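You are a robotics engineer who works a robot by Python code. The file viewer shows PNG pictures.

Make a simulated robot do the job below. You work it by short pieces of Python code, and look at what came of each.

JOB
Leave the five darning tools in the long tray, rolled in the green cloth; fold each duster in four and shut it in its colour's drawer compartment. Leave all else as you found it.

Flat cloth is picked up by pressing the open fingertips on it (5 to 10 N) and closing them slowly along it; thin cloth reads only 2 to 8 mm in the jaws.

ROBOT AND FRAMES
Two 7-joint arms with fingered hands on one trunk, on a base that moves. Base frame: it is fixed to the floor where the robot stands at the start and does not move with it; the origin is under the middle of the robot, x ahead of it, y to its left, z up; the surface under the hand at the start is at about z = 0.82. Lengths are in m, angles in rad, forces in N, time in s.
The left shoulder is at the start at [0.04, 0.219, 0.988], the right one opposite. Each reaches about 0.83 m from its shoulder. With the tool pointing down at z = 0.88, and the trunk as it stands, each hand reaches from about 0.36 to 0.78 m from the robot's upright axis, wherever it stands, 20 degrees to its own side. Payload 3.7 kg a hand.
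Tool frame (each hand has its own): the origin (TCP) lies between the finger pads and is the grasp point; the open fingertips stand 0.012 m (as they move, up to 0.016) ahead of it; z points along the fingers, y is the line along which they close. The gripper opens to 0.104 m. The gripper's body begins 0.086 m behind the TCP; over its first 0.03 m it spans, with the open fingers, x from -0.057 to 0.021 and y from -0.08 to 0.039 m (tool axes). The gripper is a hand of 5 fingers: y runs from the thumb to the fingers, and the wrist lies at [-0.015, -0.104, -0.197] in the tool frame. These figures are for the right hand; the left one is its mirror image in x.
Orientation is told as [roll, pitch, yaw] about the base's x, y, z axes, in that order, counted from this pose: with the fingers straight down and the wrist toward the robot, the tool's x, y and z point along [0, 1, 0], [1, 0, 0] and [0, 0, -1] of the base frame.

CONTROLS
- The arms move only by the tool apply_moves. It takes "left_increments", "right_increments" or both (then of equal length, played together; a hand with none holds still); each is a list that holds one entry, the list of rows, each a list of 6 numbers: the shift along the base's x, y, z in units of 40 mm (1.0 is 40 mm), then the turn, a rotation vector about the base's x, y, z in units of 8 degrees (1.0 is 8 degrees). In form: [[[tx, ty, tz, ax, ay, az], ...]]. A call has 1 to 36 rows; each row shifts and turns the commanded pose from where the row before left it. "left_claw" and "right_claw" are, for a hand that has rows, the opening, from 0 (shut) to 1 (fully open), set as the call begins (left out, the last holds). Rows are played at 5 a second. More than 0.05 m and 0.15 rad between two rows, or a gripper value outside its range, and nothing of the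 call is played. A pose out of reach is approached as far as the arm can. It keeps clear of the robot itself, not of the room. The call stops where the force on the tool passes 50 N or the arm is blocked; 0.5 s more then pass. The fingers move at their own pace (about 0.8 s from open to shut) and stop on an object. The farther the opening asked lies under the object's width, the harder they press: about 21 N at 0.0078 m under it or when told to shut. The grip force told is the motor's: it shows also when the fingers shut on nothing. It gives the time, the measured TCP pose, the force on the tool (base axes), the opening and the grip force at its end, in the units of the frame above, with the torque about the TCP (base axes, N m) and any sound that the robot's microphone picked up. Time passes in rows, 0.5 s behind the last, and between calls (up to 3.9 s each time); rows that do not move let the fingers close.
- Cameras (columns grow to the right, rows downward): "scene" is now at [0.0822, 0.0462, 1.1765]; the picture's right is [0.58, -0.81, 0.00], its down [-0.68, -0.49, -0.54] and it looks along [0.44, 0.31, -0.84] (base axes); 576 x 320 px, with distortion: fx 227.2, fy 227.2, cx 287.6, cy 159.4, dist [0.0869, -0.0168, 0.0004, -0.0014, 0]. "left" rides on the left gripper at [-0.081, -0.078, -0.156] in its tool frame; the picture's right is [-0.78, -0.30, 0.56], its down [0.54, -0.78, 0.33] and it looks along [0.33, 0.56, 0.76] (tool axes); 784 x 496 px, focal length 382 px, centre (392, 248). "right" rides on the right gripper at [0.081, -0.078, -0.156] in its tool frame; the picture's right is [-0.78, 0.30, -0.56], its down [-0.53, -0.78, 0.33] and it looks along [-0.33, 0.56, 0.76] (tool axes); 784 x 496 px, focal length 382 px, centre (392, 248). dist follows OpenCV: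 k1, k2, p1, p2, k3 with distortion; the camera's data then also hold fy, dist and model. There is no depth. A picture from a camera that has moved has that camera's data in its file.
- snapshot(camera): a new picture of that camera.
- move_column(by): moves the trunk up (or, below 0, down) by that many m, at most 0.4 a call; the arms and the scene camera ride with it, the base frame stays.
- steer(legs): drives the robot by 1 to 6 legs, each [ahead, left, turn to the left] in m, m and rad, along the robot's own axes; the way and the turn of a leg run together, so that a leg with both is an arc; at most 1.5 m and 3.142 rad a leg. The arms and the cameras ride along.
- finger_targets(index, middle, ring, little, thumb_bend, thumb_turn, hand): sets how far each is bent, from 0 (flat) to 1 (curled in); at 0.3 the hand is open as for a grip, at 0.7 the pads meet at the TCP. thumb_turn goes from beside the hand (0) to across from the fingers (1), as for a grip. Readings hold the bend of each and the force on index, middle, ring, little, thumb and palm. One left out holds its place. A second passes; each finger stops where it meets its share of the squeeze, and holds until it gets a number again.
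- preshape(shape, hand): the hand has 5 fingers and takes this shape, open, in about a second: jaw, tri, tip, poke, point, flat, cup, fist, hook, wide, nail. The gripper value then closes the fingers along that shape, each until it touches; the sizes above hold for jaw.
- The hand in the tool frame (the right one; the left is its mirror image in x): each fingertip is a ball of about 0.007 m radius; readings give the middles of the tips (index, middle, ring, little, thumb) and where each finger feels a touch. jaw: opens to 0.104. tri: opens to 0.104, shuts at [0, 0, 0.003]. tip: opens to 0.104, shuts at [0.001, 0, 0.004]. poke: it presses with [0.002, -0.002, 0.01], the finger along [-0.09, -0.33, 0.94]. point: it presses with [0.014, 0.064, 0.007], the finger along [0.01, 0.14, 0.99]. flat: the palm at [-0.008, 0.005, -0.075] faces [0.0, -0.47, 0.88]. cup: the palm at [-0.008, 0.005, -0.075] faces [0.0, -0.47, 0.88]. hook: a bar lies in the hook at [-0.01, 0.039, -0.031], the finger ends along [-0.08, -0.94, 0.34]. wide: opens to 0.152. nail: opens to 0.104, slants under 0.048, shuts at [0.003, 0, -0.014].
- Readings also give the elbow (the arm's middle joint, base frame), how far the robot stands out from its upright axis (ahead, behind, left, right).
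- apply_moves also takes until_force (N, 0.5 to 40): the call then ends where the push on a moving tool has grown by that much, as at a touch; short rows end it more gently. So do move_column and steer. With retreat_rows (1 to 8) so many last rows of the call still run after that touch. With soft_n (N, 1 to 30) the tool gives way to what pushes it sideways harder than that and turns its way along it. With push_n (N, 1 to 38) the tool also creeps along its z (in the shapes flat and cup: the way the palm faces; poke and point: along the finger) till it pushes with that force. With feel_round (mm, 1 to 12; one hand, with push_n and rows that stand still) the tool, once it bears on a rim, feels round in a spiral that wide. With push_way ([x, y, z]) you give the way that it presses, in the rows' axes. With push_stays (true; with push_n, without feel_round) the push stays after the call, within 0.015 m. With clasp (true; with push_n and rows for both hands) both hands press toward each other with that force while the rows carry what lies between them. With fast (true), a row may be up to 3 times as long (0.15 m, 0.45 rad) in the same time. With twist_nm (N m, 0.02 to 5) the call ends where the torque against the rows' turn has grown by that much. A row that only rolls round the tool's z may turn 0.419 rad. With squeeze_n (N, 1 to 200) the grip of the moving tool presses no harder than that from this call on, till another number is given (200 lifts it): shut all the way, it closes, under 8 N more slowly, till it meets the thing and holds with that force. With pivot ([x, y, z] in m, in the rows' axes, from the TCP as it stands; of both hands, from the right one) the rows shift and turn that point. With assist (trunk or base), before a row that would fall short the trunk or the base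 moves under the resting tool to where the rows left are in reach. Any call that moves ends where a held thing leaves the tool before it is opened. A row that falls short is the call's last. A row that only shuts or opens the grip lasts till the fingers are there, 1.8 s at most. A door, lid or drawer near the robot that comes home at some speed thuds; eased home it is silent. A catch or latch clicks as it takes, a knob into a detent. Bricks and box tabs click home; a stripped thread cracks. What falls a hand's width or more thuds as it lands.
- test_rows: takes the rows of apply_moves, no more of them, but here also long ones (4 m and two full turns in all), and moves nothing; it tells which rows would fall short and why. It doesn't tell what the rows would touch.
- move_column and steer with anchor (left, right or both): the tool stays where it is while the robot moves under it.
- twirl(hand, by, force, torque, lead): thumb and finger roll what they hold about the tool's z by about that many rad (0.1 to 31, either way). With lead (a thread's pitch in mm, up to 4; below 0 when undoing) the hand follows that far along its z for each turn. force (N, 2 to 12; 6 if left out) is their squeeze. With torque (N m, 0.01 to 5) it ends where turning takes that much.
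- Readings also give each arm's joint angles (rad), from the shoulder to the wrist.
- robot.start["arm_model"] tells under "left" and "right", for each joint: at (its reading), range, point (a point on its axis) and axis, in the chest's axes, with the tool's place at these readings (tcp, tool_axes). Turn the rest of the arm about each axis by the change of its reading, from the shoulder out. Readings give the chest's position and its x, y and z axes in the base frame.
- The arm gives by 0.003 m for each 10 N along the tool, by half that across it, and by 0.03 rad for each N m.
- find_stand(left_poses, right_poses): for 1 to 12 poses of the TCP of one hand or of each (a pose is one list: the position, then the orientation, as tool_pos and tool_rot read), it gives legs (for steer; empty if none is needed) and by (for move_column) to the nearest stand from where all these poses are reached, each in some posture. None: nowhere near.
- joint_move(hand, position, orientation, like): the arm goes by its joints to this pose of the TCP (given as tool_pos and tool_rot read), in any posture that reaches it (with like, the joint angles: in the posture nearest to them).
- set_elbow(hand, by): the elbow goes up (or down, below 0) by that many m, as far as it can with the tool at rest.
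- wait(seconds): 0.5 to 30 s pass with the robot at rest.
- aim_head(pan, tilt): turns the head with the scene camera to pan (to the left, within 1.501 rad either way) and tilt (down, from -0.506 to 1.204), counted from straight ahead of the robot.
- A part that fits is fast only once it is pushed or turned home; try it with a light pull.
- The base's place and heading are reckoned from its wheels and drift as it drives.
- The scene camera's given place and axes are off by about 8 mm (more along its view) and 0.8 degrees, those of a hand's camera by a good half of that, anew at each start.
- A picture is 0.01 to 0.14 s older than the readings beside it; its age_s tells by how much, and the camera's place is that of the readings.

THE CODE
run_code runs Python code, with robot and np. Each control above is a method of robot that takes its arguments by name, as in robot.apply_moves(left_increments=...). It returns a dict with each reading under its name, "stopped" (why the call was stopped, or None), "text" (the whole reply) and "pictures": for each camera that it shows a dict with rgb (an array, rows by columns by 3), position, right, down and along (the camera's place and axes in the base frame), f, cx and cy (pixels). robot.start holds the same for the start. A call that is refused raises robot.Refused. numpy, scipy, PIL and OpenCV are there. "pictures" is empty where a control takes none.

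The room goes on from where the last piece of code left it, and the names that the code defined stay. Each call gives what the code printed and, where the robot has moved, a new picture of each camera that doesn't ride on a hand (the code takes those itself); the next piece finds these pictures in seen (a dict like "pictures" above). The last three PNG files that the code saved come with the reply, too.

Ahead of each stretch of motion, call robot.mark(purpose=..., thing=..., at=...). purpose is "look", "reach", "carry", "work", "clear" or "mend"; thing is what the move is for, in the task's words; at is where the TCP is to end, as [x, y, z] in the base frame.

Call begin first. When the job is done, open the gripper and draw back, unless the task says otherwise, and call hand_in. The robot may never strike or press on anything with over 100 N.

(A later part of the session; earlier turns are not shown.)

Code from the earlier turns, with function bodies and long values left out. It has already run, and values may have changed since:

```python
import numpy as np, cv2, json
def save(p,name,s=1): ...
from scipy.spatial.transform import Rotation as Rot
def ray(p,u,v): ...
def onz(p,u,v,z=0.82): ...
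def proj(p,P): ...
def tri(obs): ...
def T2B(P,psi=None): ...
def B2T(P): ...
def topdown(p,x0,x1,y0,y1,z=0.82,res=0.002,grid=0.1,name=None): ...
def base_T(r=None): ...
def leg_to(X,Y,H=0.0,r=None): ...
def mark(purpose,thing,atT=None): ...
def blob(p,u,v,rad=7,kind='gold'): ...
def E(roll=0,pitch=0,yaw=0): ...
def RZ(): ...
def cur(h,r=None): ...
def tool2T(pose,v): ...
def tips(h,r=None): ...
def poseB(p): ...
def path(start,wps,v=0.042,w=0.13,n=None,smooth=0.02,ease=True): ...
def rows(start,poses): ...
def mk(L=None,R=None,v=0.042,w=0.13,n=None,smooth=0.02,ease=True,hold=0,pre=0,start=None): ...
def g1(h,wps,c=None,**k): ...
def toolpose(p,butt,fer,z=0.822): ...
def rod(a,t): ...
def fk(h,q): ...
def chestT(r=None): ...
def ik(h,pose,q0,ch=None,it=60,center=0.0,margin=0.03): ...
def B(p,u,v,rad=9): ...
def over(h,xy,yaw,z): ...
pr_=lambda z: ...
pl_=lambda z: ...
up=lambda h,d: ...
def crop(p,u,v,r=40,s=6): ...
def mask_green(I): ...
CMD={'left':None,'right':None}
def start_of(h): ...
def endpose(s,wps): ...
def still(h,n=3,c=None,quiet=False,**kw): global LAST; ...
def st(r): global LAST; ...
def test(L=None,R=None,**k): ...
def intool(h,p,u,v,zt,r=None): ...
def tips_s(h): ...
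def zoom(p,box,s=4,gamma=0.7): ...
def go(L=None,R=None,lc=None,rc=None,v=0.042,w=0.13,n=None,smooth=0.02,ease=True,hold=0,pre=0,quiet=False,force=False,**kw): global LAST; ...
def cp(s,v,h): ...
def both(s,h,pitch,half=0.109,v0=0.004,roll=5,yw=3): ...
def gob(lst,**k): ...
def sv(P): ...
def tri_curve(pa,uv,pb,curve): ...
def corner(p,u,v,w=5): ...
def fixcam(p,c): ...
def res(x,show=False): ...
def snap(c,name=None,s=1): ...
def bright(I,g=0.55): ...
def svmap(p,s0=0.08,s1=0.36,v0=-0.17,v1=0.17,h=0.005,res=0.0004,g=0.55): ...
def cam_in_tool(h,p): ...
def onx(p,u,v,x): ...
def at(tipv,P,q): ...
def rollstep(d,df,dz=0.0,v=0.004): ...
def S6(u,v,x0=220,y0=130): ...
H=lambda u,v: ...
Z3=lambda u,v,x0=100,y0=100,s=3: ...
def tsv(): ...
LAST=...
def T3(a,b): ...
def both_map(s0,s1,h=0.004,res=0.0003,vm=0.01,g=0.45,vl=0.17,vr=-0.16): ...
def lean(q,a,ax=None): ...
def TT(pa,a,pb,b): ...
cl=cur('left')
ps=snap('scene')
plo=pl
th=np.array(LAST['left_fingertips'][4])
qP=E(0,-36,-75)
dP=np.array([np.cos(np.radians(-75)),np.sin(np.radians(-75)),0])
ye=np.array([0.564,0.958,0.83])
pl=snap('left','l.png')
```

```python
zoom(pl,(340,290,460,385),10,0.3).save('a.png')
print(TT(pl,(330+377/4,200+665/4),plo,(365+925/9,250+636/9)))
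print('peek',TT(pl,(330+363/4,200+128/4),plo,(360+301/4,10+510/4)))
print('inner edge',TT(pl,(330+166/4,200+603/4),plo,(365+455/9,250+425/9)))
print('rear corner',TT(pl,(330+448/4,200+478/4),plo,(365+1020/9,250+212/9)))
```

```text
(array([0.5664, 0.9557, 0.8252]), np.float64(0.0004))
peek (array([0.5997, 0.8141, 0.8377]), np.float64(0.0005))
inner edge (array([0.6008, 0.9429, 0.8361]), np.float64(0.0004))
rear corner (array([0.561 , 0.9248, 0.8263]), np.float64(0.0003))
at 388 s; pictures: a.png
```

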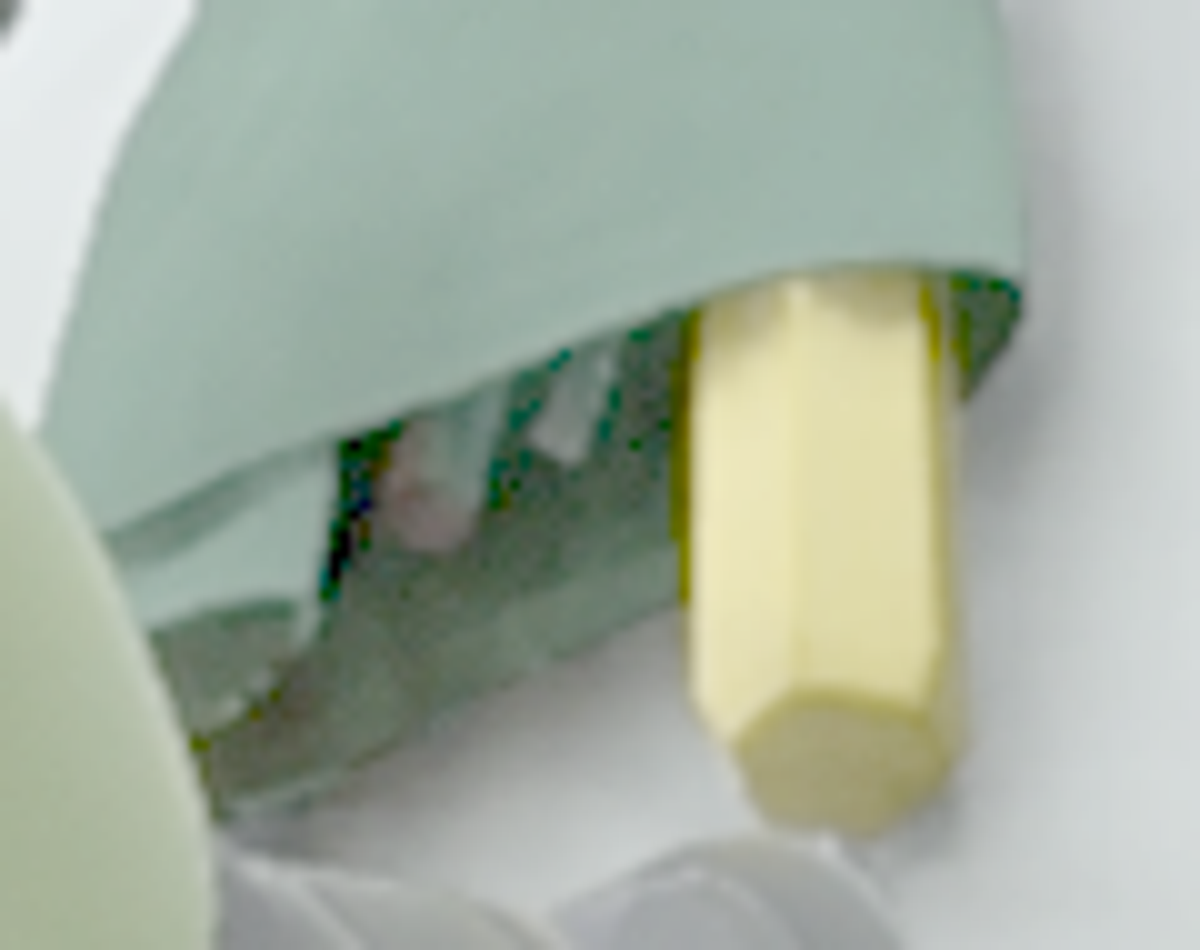

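```python
ye=np.array([0.5664,0.9557,0.8312]); dP=np.array([0.229,-0.973,0])
r=go(L=[at(th,ye-0.014*dP,qP),at(th,ye+0.009*dP,qP)],v=0.008)
print(np.round(tips('left')[4],4))
pl=snap('left','l.png'); zoom(pl,(330,160,560,440),4,0.45).save('a.png')
```

```text
t=389.7 stop=None
 l T[0.575  0.9196 0.8533] e[ -0.1 -35.9 -75.1] F[-0.   1.2  2.9] w=0.0577 g=0.0 ff=[0.0, 0.0, 0.0, 0.0, 2.8, 0.1]
 r T[0.5485 0.5604 0.941 ] e[ 0.1 -0.1 25. ] F[-0.  -0.3  0.1] w=0.0265 g=0.1 ff=[0.1, 0.0, 0.0, 0.0, 0.0, 0.0]
[0.5684 0.9453 0.8289]
at 390 s; pictures: scene, l.png, a.png
```

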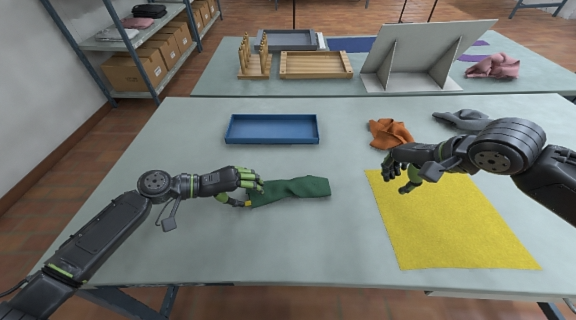

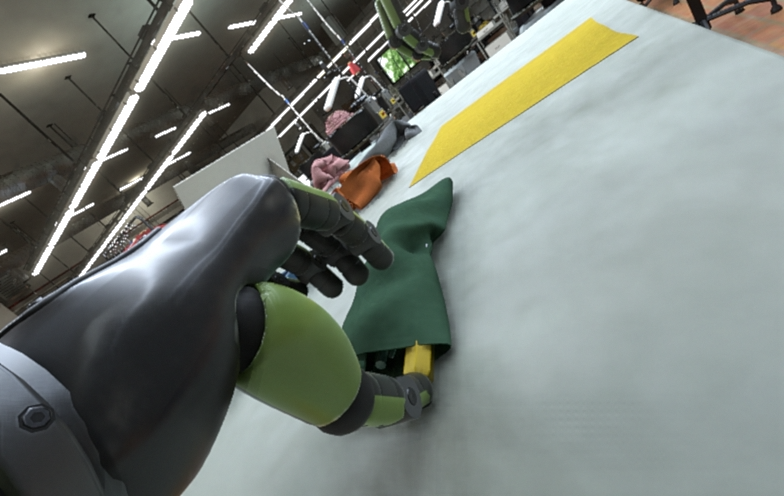

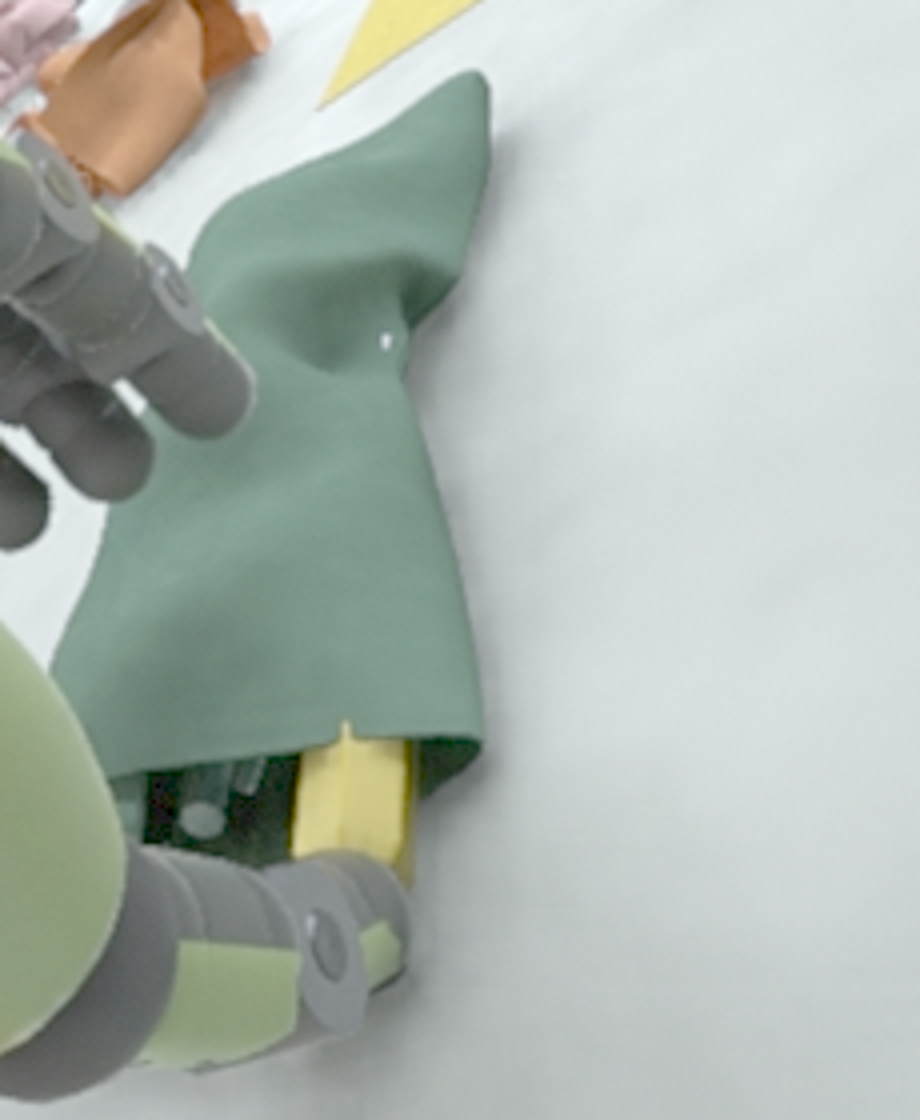

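```python
r=go(L=[at(th,ye+0.02*dP+[0,0,0.0018],qP),at(th,ye+0.036*dP+[0,0,0.003],qP)],v=0.008)
print(np.round(tips('left')[4],4))
pl=snap('left','l.png'); zoom(pl,(330,160,560,440),4,0.45).save('a.png')
ps=snap('scene'); zoom(ps,(225,140,355,230),9,0.45).save('c.png')
```

```text
t=392.3 stop=None
 l T[0.5815 0.8926 0.8555] e[ -0.1 -35.9 -75.1] F[-0.6 -0.4 -0.1] w=0.0596 g=0.0 ff=[0.0, 0.0, 0.0, 0.0, 0.2, 0.0]
 r T[0.5485 0.5602 0.9409] e[ 0.1 -0.1 25. ] F[ 0.   0.1 -1.3] w=0.0265 g=0.0 ff=[0.0, 0.0, 0.0, 0.1, 0.1, 0.1]
[0.5742 0.9197 0.8313]
at 393 s; pictures: scene, l.png, a.png, c.png
```

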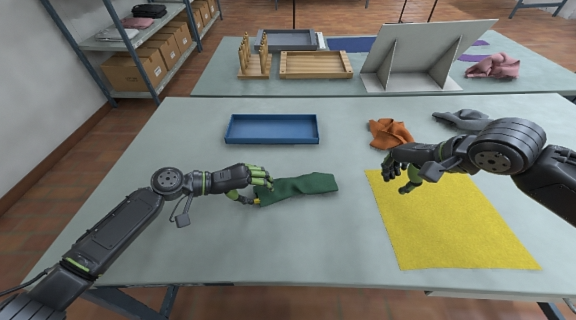

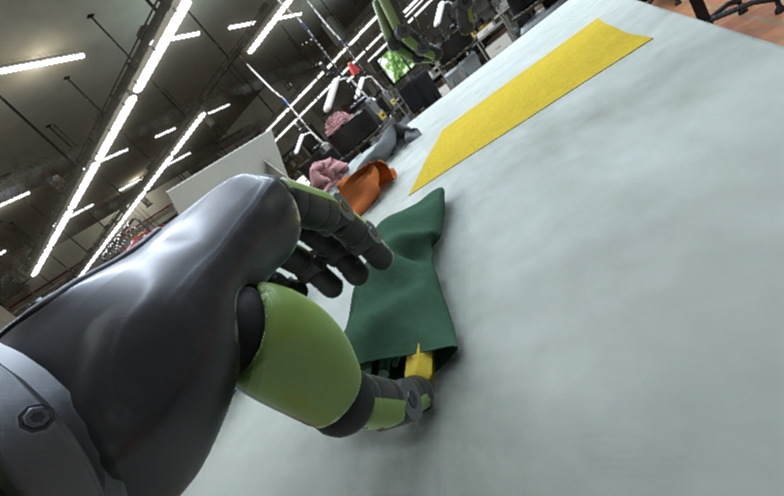

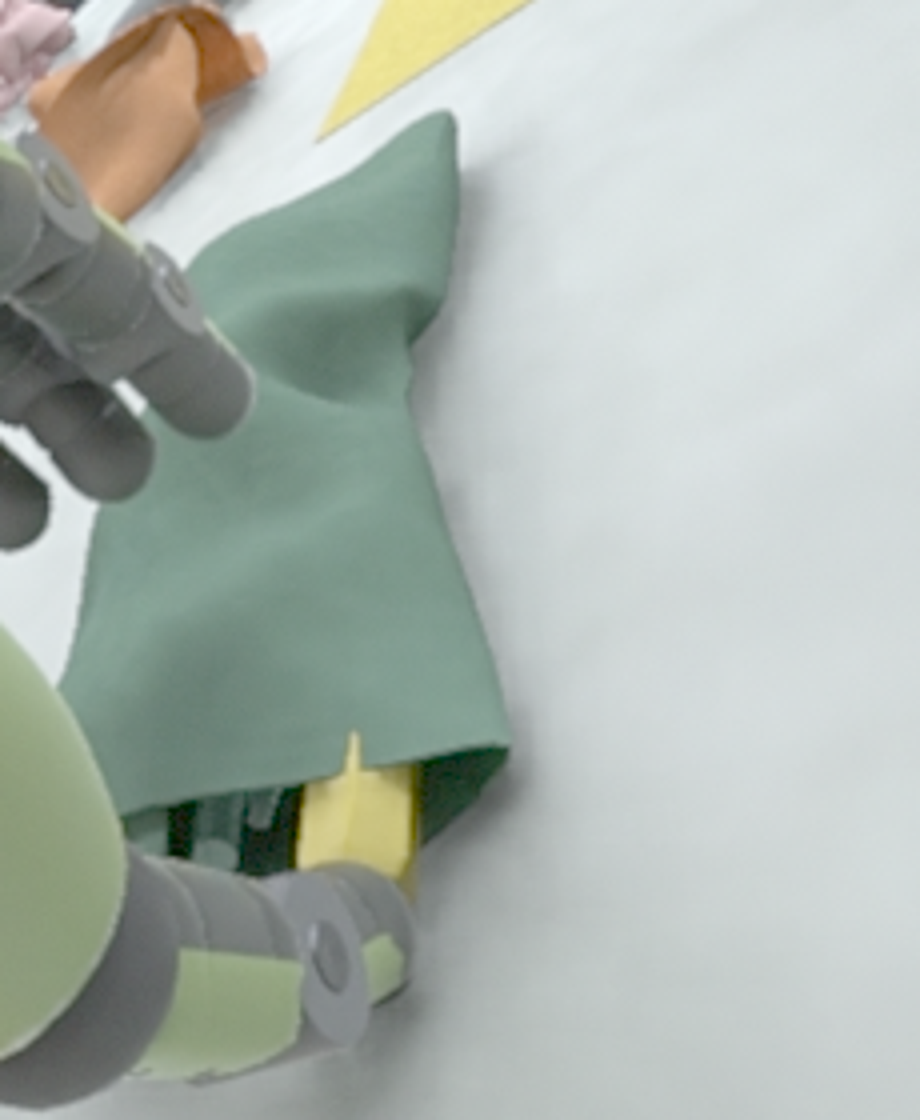

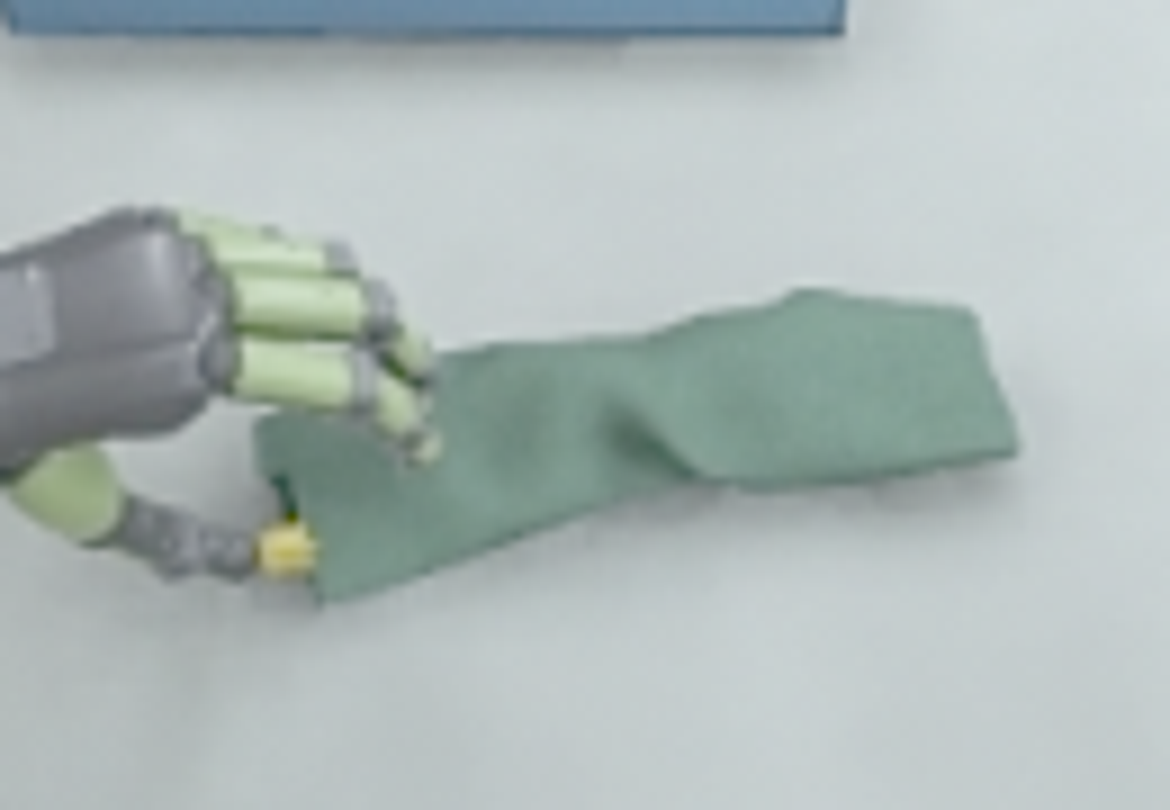

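```python
th=np.array(LAST['left_fingertips'][4]); P=tips('left')[4]+[0,0,0.002]
CMD['left']=None
r=go(L=[at(th,P,E(0,p,-75)) for p in (-30,-24,-18,-12,-7)],v=0.008,w=0.05,ease=False,until_force=2.0)
print(np.round(tips('left'),4))
pl=snap('left','l.png'); zoom(pl,(300,160,560,440),4,0.45).save('a.png')
```

```text
t=400.1 stop=stopped in row 11 (left hand): the force on the tool changed by as much as was asked; the commanded pose now lies on the row's line, as far along as the tool got
 l T[0.582  0.886  0.8417] e[  0.   -7.8 -75. ] F[-0.1  0.1  1.3] w=0.0587 g=0.1 ff=[0.1, 0.1, 0.0, 0.0, 0.2, 0.0]
 r T[0.5487 0.56   0.9408] e[ 0.1 -0.1 25. ] F[-0.1  0.2 -0.3] w=0.0265 g=0.1 ff=[0.0, 0.0, 0.0, 0.0, 0.0, 0.1]
 stopped in row 11 (left hand): the force on the tool changed by as much as was asked; the commanded pose now lies on the row's line, as far along as the tool got
[[0.5852 0.8501 0.8434]
 [0.6005 0.8541 0.8425]
 [0.6177 0.8581 0.8466]
 [0.6324 0.8621 0.8584]
 [0.5725 0.9209 0.8336]]
at 400 s; pictures: scene, l.png, a.png
```

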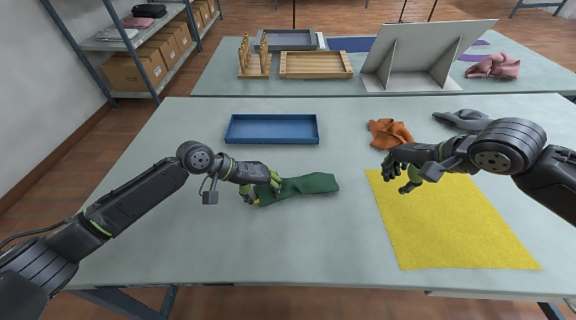

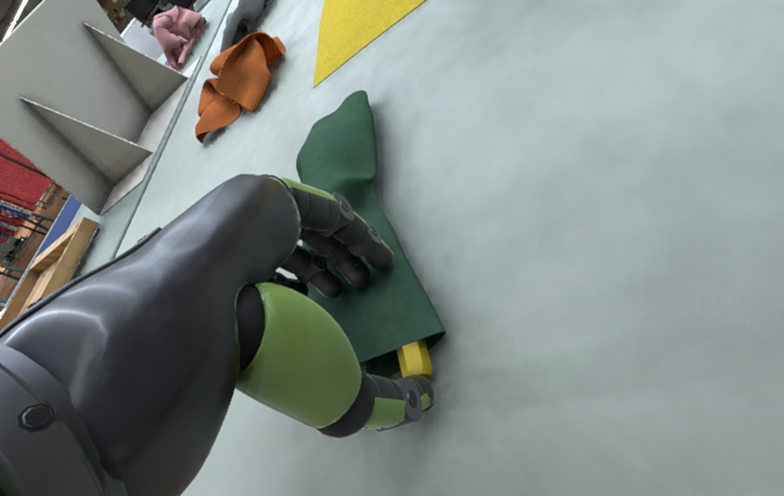

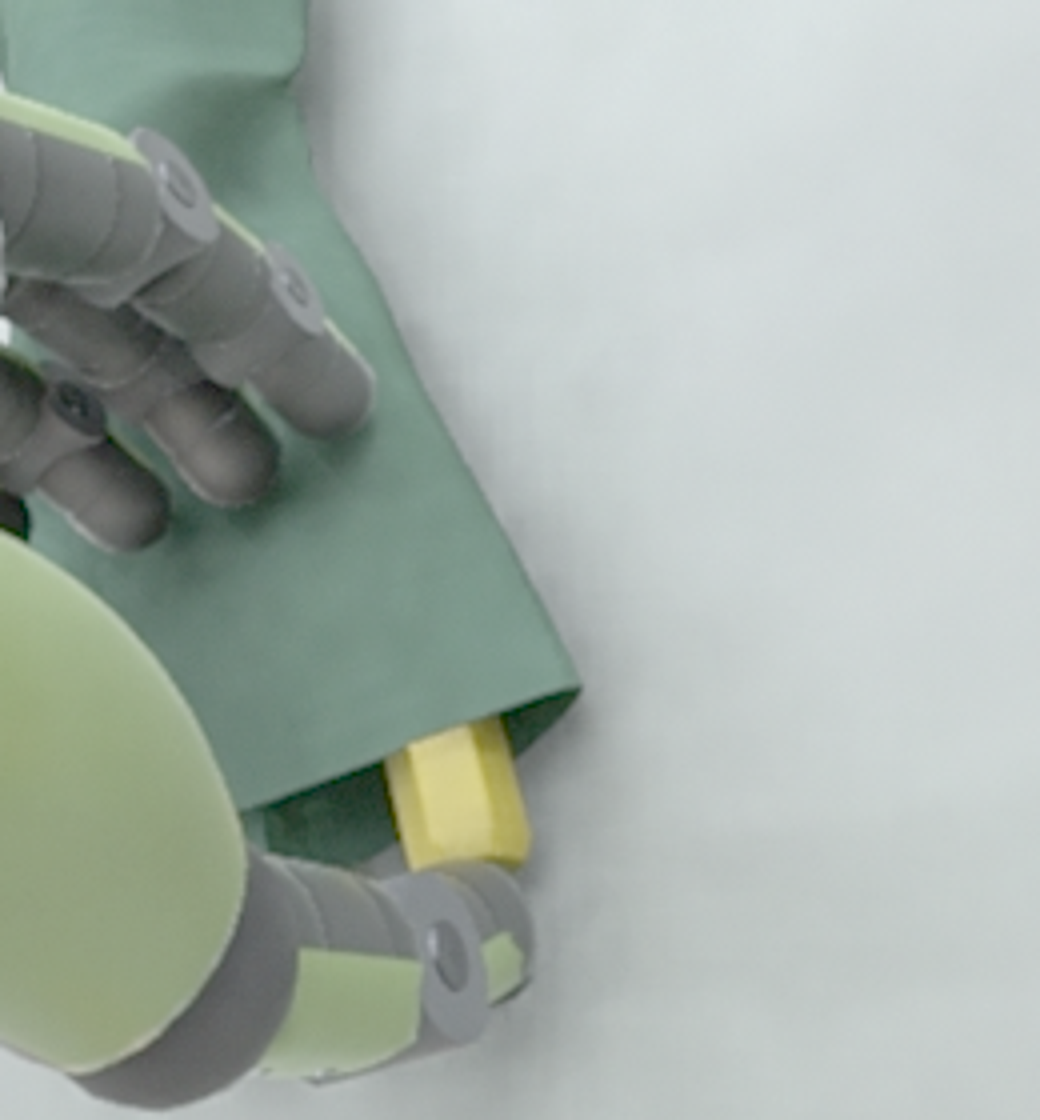

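```python
CMD['left']=None
cl=cur('left'); P=tips('left')[4]
r=go(L=[at(th,P+[0,0,-0.0035],E(0,-9,-75))],n=2,hold=1)
print(np.round(tips('left')[[0,1,4]],4))
r=still('left',5,c=0.28,squeeze_n=6)
print(np.round(tips('left')[[0,1,4]],4))
pl=snap('left','l.png'); zoom(pl,(300,160,560,440),4,0.45).save('a.png')
ps=snap('scene'); zoom(ps,(225,140,355,230),9,0.45).save('c.png')
```

```text
t=402.9 stop=None
 l T[0.5816 0.8864 0.8403] e[  0.   -9.9 -75.1] F[0.1 0.9 2.4] w=0.0592 g=0.1 ff=[0.0, 0.0, 0.0, 0.0, 0.2, 0.1]
 r T[0.5485 0.5599 0.9409] e[ 0.1 -0.1 25. ] F[ 0.1 -0.1 -0.2] w=0.0265 g=0.0 ff=[0.0, 0.0, 0.1, 0.0, 0.0, 0.1]
[[0.5847 0.8506 0.8432]
 [0.6011 0.8544 0.8425]
 [0.5723 0.921  0.8309]]
t=405.3 stop=None
 l T[0.5821 0.8864 0.8413] e[  0.   -9.9 -75.1] F[-0.3  0.6  3.8] w=0.0339 g=4.9 ff=[0.1, 0.0, 0.1, 0.1, 3.1, 0.0]
 r T[0.5485 0.5601 0.9409] e[ 0.1 -0.1 25. ] F[ 0.1 -0.1 -0.2] w=0.0265 g=0.0 ff=[0.0, 0.0, 0.0, 0.1, 0.1, 0.0]
[[0.5823 0.8624 0.841 ]
 [0.5975 0.8679 0.8422]
 [0.5757 0.9107 0.8346]]
at 406 s; pictures: scene, l.png, a.png, c.png
```

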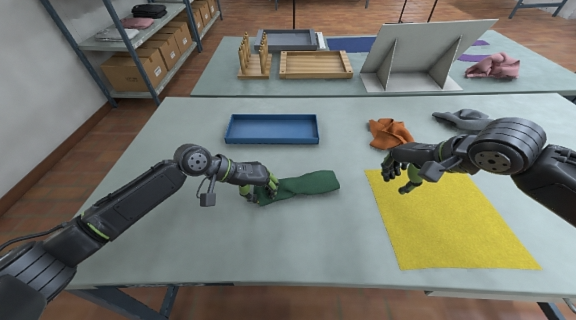

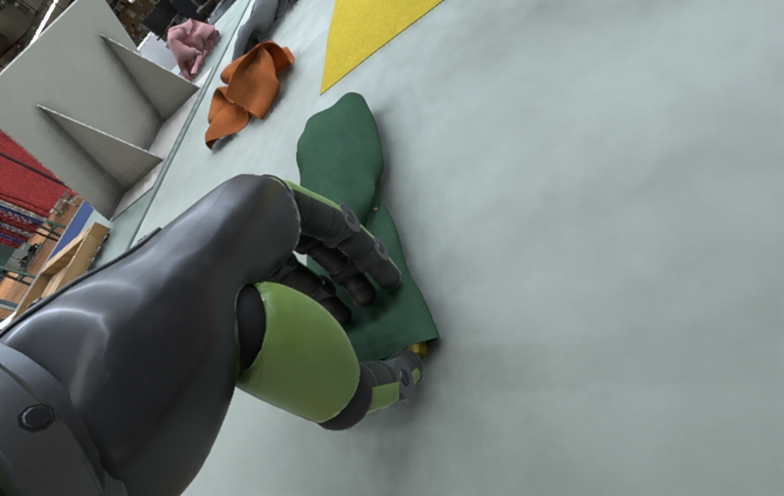

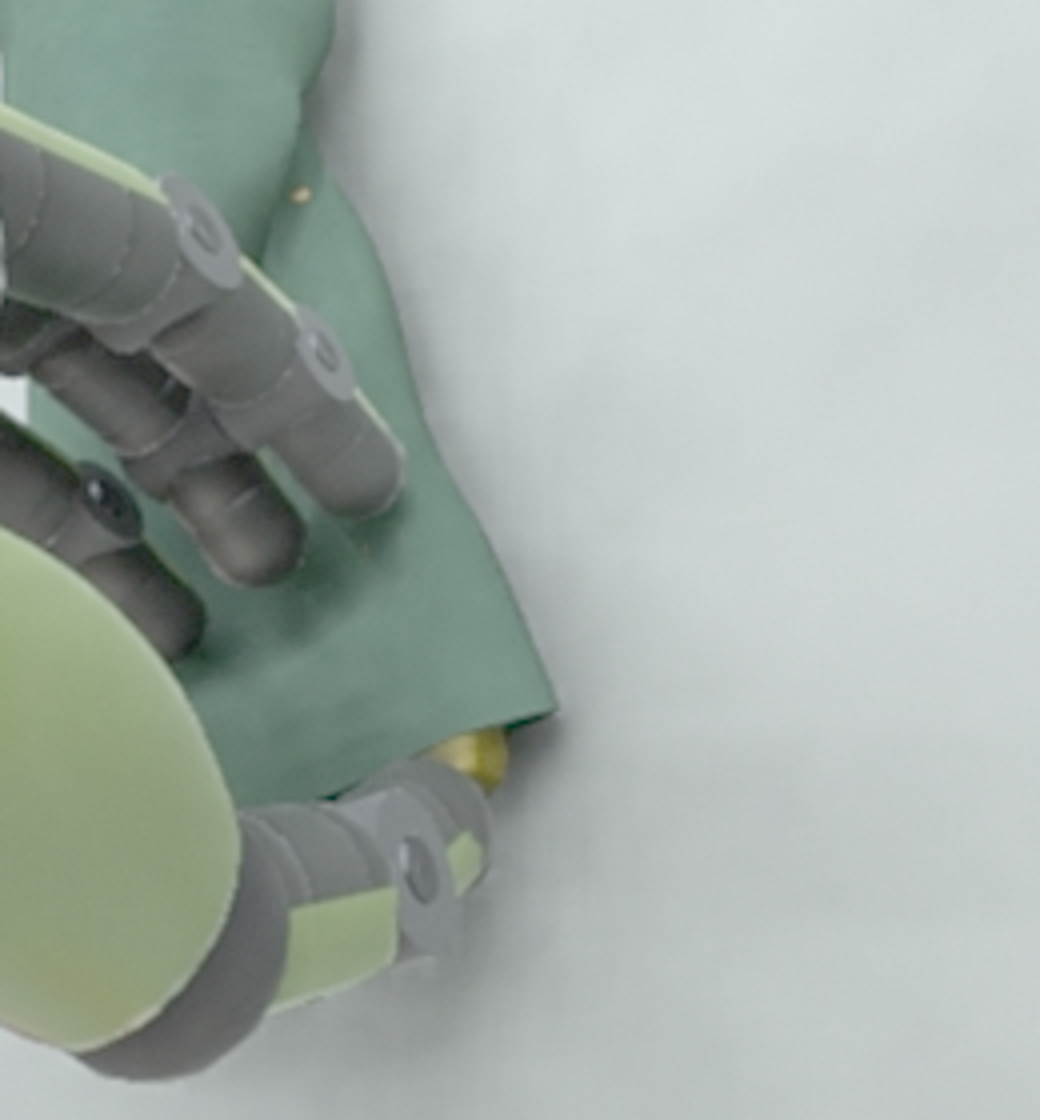

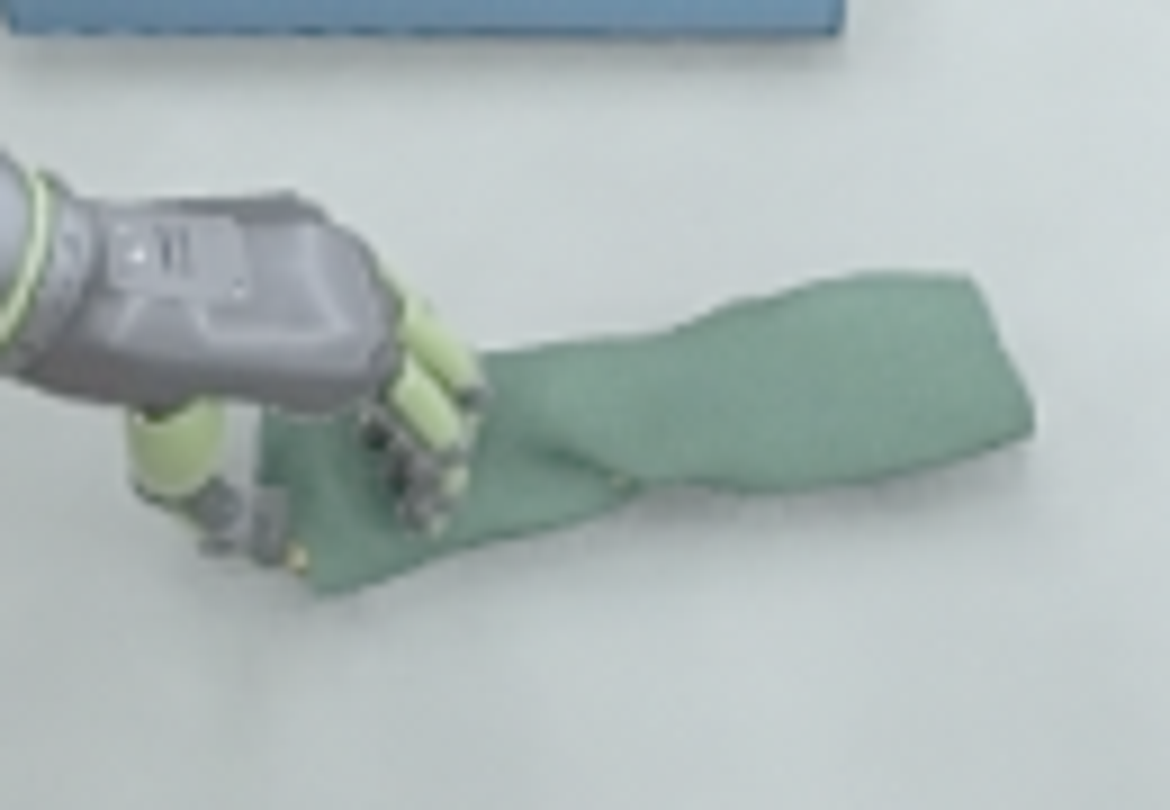

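```python
CMD['left']=None
th=np.array(LAST['left_fingertips'][4]); P=tips('left')[4]; F=tips('left')[0]
r=go(L=[at(th,P+[-0.002,0.006,0.001],E(0,-13,-75)),at(th,P+[-0.003,0.005,-0.005],E(0,-16.5,-75))],n=3,hold=1,quiet=True)
print(np.round(tips('left')[[0,1,4]],4))
cl=cur('left')
r=go(L=[(cl[0]+0.006*dP,cl[1])],lc=0.1,n=3,hold=3,squeeze_n=6)
print(np.round(tips('left')[[0,1,4]],4))
pl=snap('left','l.png'); zoom(pl,(300,160,560,440),4,0.45).save('a.png')
ps=snap('scene'); zoom(ps,(225,140,355,230),9,0.45).save('c.png')
```

```text
[[0.5796 0.8731 0.8392]
 [0.5952 0.8756 0.839 ]
 [0.5759 0.9099 0.8311]]
t=408.6 stop=None
 l T[0.5827 0.8843 0.8397] e[  0.  -16.6 -75.2] F[-0.8  1.2  6.4] w=0.0181 g=6.6 ff=[4.5, 0.1, 0.0, 0.0, 4.0, 0.0]
 r T[0.5484 0.5601 0.9409] e[ 0.1 -0.1 25. ] F[-0.1 -0.1  0.3] w=0.0265 g=0.0 ff=[0.0, 0.0, 0.1, 0.1, 0.0, 0.1]
[[0.5807 0.8673 0.8408]
 [0.5971 0.8736 0.8395]
 [0.5781 0.9    0.8321]]
at 409 s; pictures: scene, l.png, a.png, c.png
```

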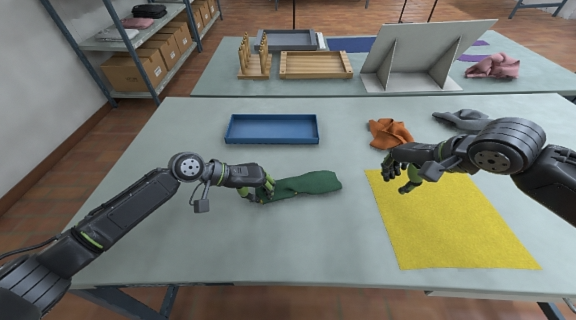

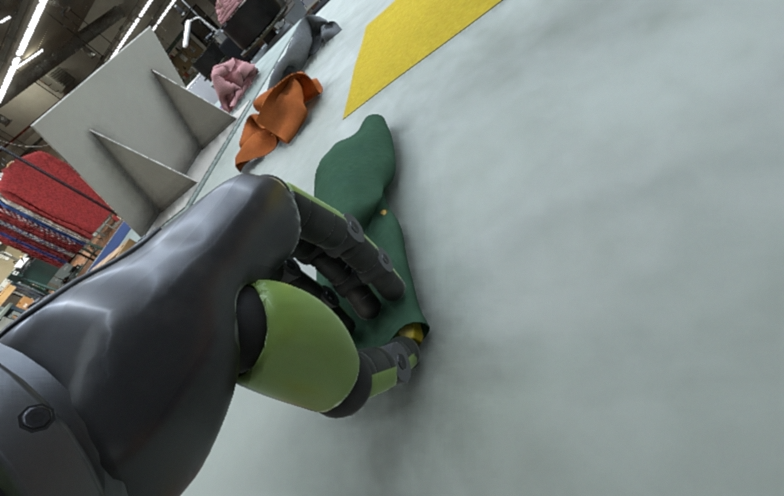

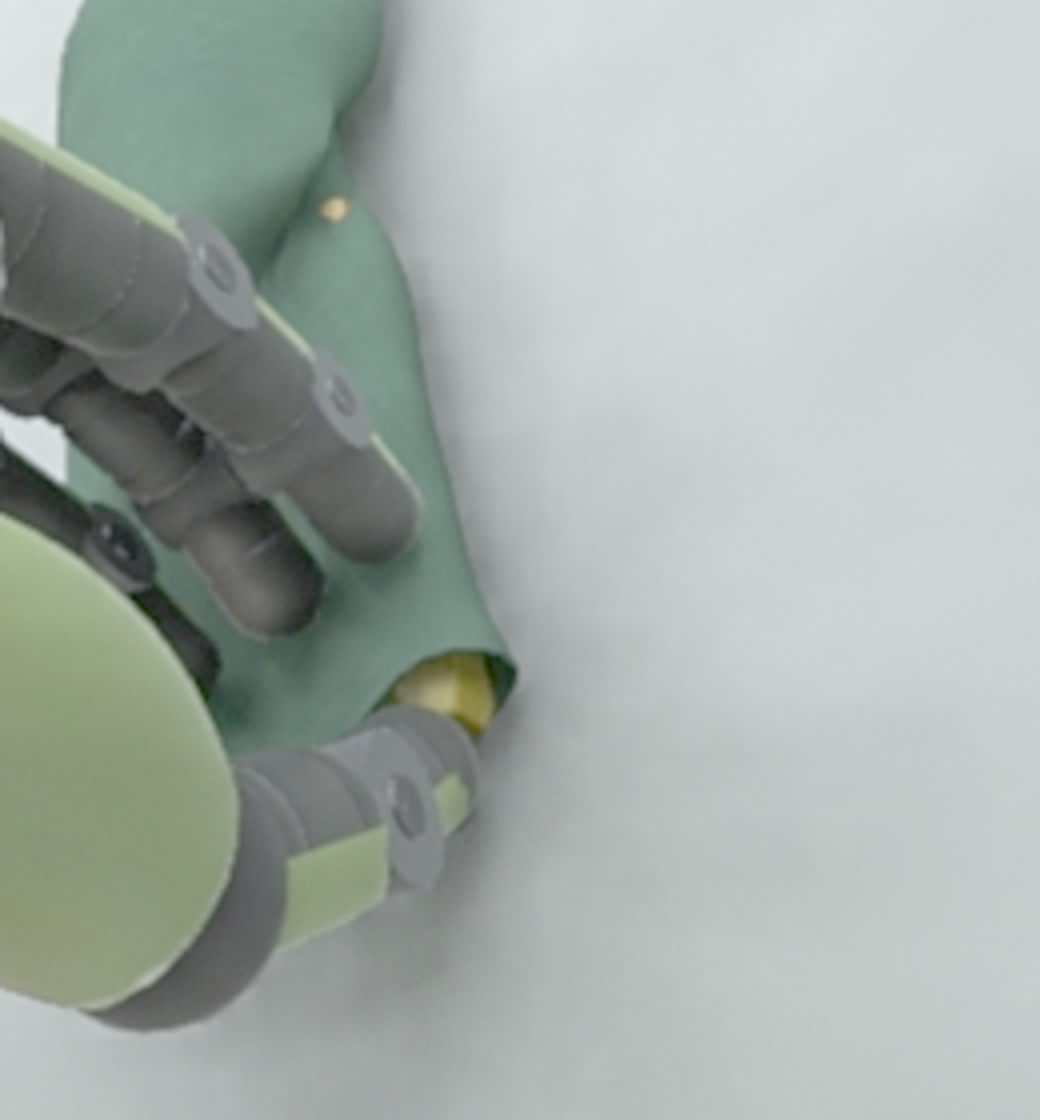

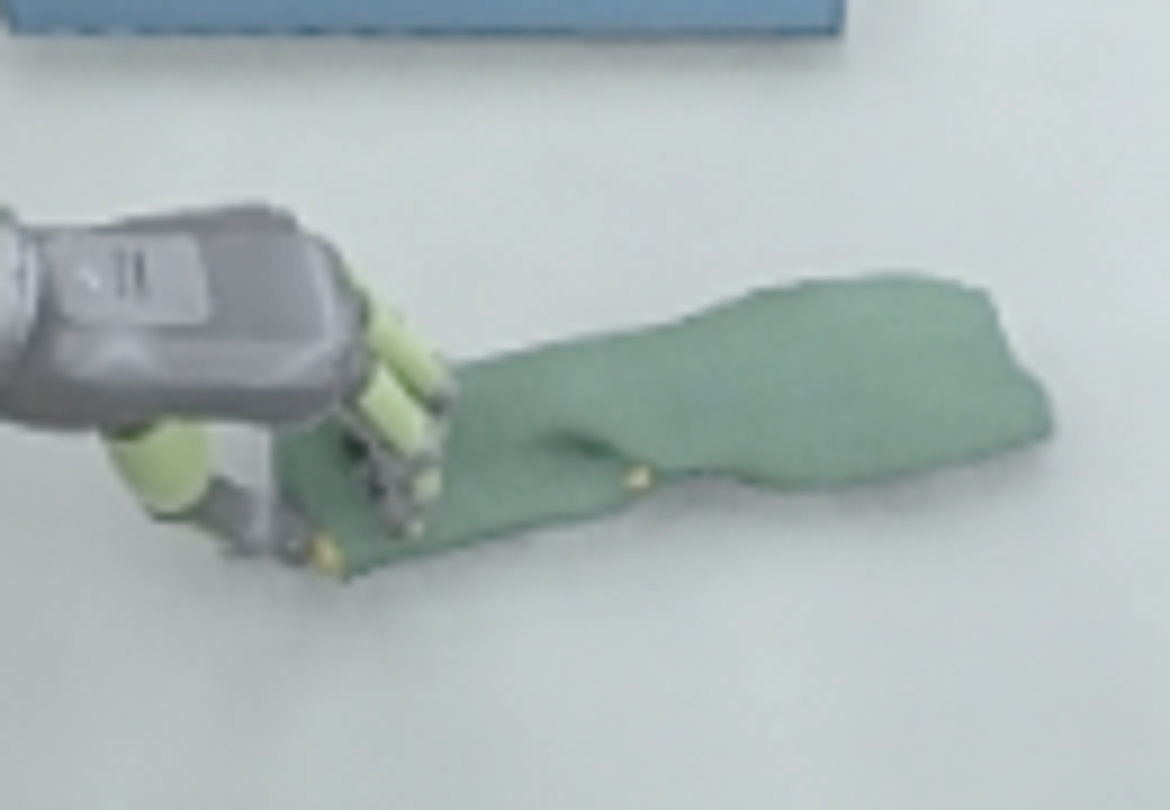

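```python
CMD['left']=None; CMD['right']=None
cl=cur('left')
r=go(L=[(cl[0]+[0,0.002,0.012],cl[1])],n=2,ease=False,quiet=True)
YA=10.0; U=np.array([np.cos(np.radians(YA)),np.sin(np.radians(YA)),0]); V=np.array([-U[1],U[0],0]); C0=np.array([0.62,0.778,0.82])
qL=Rot.from_rotvec(U*np.radians(-7))*E(0,-1.3,YA-13); qR=Rot.from_rotvec(U*np.radians(7))*E(0,-1.3,YA+13)
print(qL.apply([0,0,-1]),qR.apply([0,0,-1]))
mark('reach','green cloth with the five darning tools',cp(0,0,0.06))
r=go(L=[(cl[0]+[0.005,0.004,0.045],E(0,-10,-65)),(cp(0,0.095,0.075),E(-3,-3,-30)),(cp(0,0.088,0.07),qL)],R=[(cp(0,-0.16,0.10),E(3,0,24)),(cp(0,-0.10,0.08),qR),(cp(0,-0.085,0.07),qR)],lc=0.9,rc=0.9,v=0.03,w=0.14)
pl=snap('left','l.png'); pr=snap('right','r.png')
both_map(-0.07,0.07,h=0.012,vm=0.0,vl=0.16).save('a.png')
```

```text
t=414.5 stop=stopped in row 2 (left hand): the held thing left the tool; the commanded pose is now the measured one
 l T[0.5822 0.8891 0.8464] e[  0.2 -16.3 -75.1] F[-0.1  0.4 -0.1] w=0.0101 g=5.9 ff=[0.1, 0.0, 0.0, 0.1, 0.0, 0.0]
 r T[0.5486 0.5601 0.9409] e[ 0.1 -0.1 25. ] F[-0.5  0.3 -0.5] w=0.0265 g=0.0 ff=[0.1, 0.1, 0.0, 0.1, 0.0, 0.0]
 stopped in row 2 (left hand): the held thing left the tool; the commanded pose is now the measured one
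[ 0.0438 -0.1211 -0.9917] [-0.0003  0.1288 -0.9917]
t=417.4 stop=None
 l T[0.6051 0.8631 0.8887] e[-6.6 -2.8 -2.6] F[0.  1.3 0. ] w=0.0960 g=0.1 ff=[0.0, 0.1, 0.1, 0.0, 0.0, 0.0]
 r T[0.6364 0.6944 0.8911] e[ 6.6 -2.8 22.7] F[ 0.1 -0.2 -0.4] w=0.0966 g=0.2 ff=[0.0, 0.1, 0.1, 0.0, 0.1, 0.0]
at 417 s; pictures: scene, l.png, r.png, a.png
```

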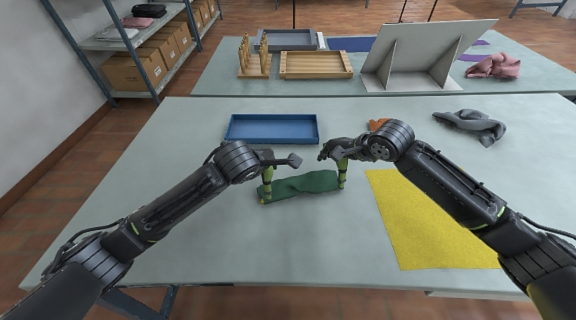

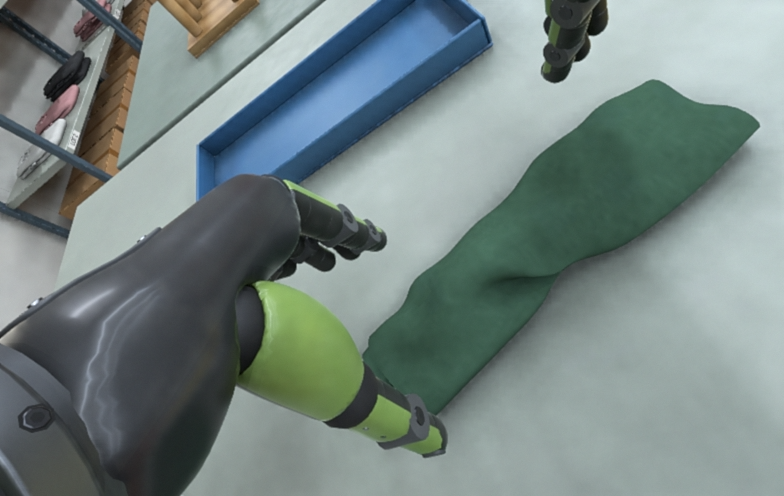

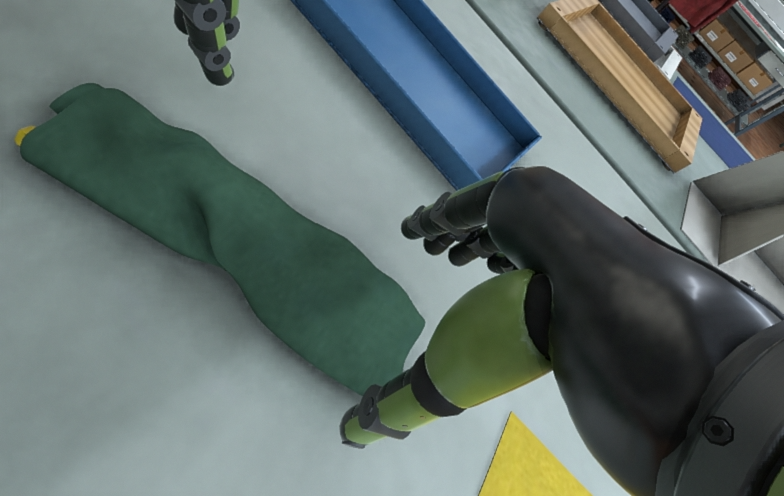

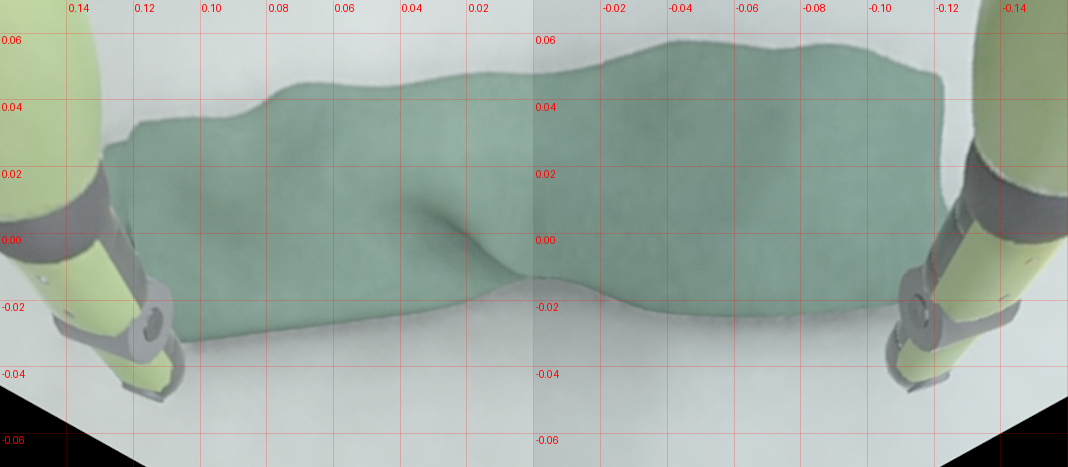

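```python
mark('reach','green cloth with the five darning tools',cp(0.01,0.005,0.015))
r=go(L=[(cp(0.004,0.083,0.045),qL),(cp(0.004,0.081,0.0175),qL)],R=[(cp(0.014,-0.074,0.045),qR),(cp(0.015,-0.07,0.015),qR)],v=0.018,quiet=True); tsv()
r=still('both',9,c=0.05,squeeze_n=7.5); tsv()
pl=snap('left','l.png'); pr=snap('right','r.png')
```

```text
[array([0.0525, 0.064 , 0.0147]), array([0.0588, 0.0796, 0.0144]), array([-0.0491,  0.0922,  0.0115])] [array([ 0.0676, -0.0507,  0.0137]), array([ 0.0714, -0.0674,  0.0118]), array([-0.0375, -0.0805,  0.0089])]
t=422.0 stop=None
 l T[0.6095 0.8584 0.8382] e[-6.7 -2.8 -2.8] F[ 0.2 -0.   1.7] w=0.0131 g=6.3 ff=[0.1, 0.1, 0.0, 0.0, 0.0, 0.0]
 r T[0.6486 0.7116 0.8358] e[ 6.6 -2.8 22.7] F[ 0.  -0.1  0.5] w=0.0038 g=1.0 ff=[0.0, 0.0, 0.0, 0.1, 0.1, 0.0]
[array([0.0158, 0.0713, 0.0157]), array([0.0157, 0.0896, 0.0123]), array([-0.0146,  0.0832,  0.0146])] [array([ 0.0242, -0.0622,  0.0121]), array([ 0.0264, -0.0786,  0.0112]), array([ 0.0065, -0.0732,  0.012 ])]
at 423 s; pictures: scene, l.png, r.png
```

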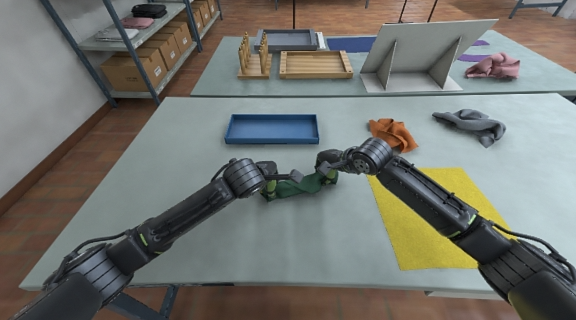

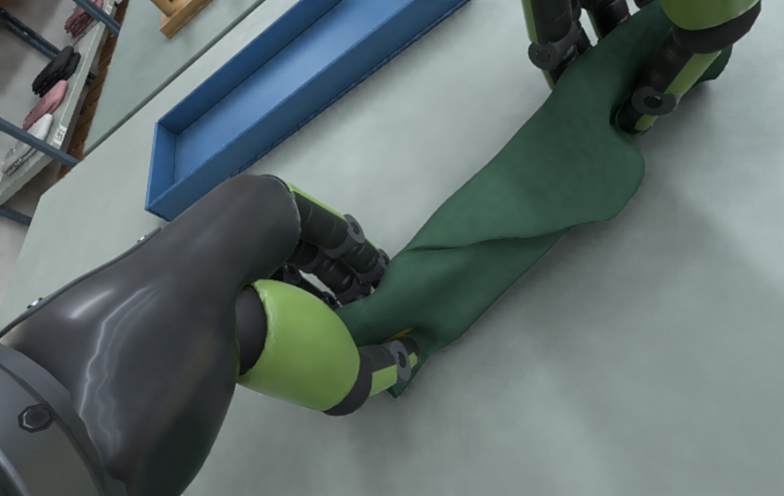

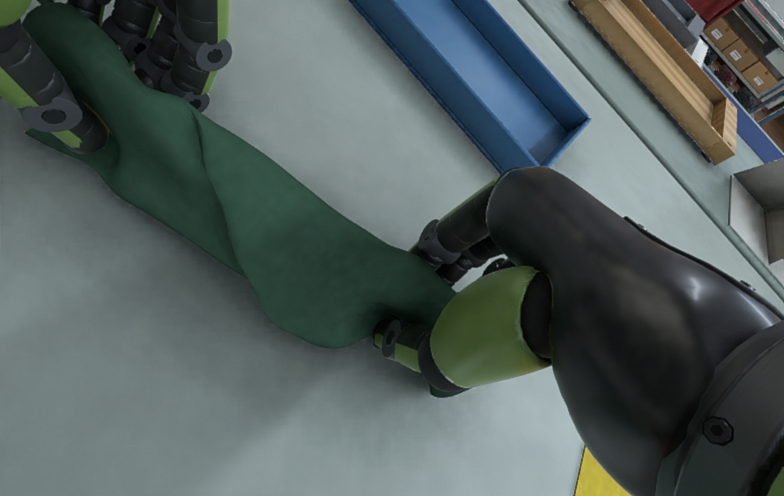

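```python
CMD['left']=None; CMD['right']=None
cl=cur('left'); cr=cur('right')
RZ15=E(0,0,-15); qL5=RZ15*qL; qR5=RZ15*qR
ch=chestT().copy(); ch[0]+=0.215-base_T()[0]; ch[1]+=0.865-base_T()[1]
for h,P,q in (('left',[0.925,0.95,0.845],qL5),('right',[0.925,0.797,0.845],qR5),('left',[0.90,0.95,0.895],qL5),('right',[0.90,0.797,0.895],qR5)):
    qq,e,_=ik(h,(np.array(P),q),LAST[h+'_joint angles'],ch); print(h,np.round(qq,2),round(e,5))
mark('carry','green cloth with the five darning tools',[0.918,0.874,0.846])
r=go(L=[(cl[0]+[0,0.002,0.022],qL),(cl[0]+[0.008,0.003,0.052],qL)],R=[(cr[0]+[0,-0.002,0.024],qR),(cr[0]+[0.004,-0.003,0.052],qR)],lc=0,rc=0,pre=2,v=0.014,hold=1,squeeze_n=9)
pl=snap('left','l.png'); pr=snap('right','r.png')
```

```text
left [ 1.15  0.17 -0.97  0.71  0.96 -0.85  0.12] 0.0
right [ 1.11  0.12 -0.92  0.76  0.69 -0.91  0.43] 0.0
left [ 1.14  0.29 -0.96  1.02  0.89 -1.02  0.29] 0.0
right [ 1.11  0.22 -0.91  1.05  0.66 -1.1   0.54] 0.0
t=425.2 stop=None
 l T[0.6169 0.8592 0.8892] e[-7.2 -2.7 -2.9] F[-0.9 -0.9  0.2] w=0.0039 g=9.4 ff=[0.0, 0.0, 0.1, 0.0, 0.0, 0.1]
 r T[0.6525 0.7083 0.8887] e[ 7.1 -3.  22.7] F[ 0.2  0.7 -1.4] w=0.0022 g=8.9 ff=[0.1, 0.1, 0.0, 0.0, 0.2, 0.1]
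at 426 s; pictures: scene, l.png, r.png
```

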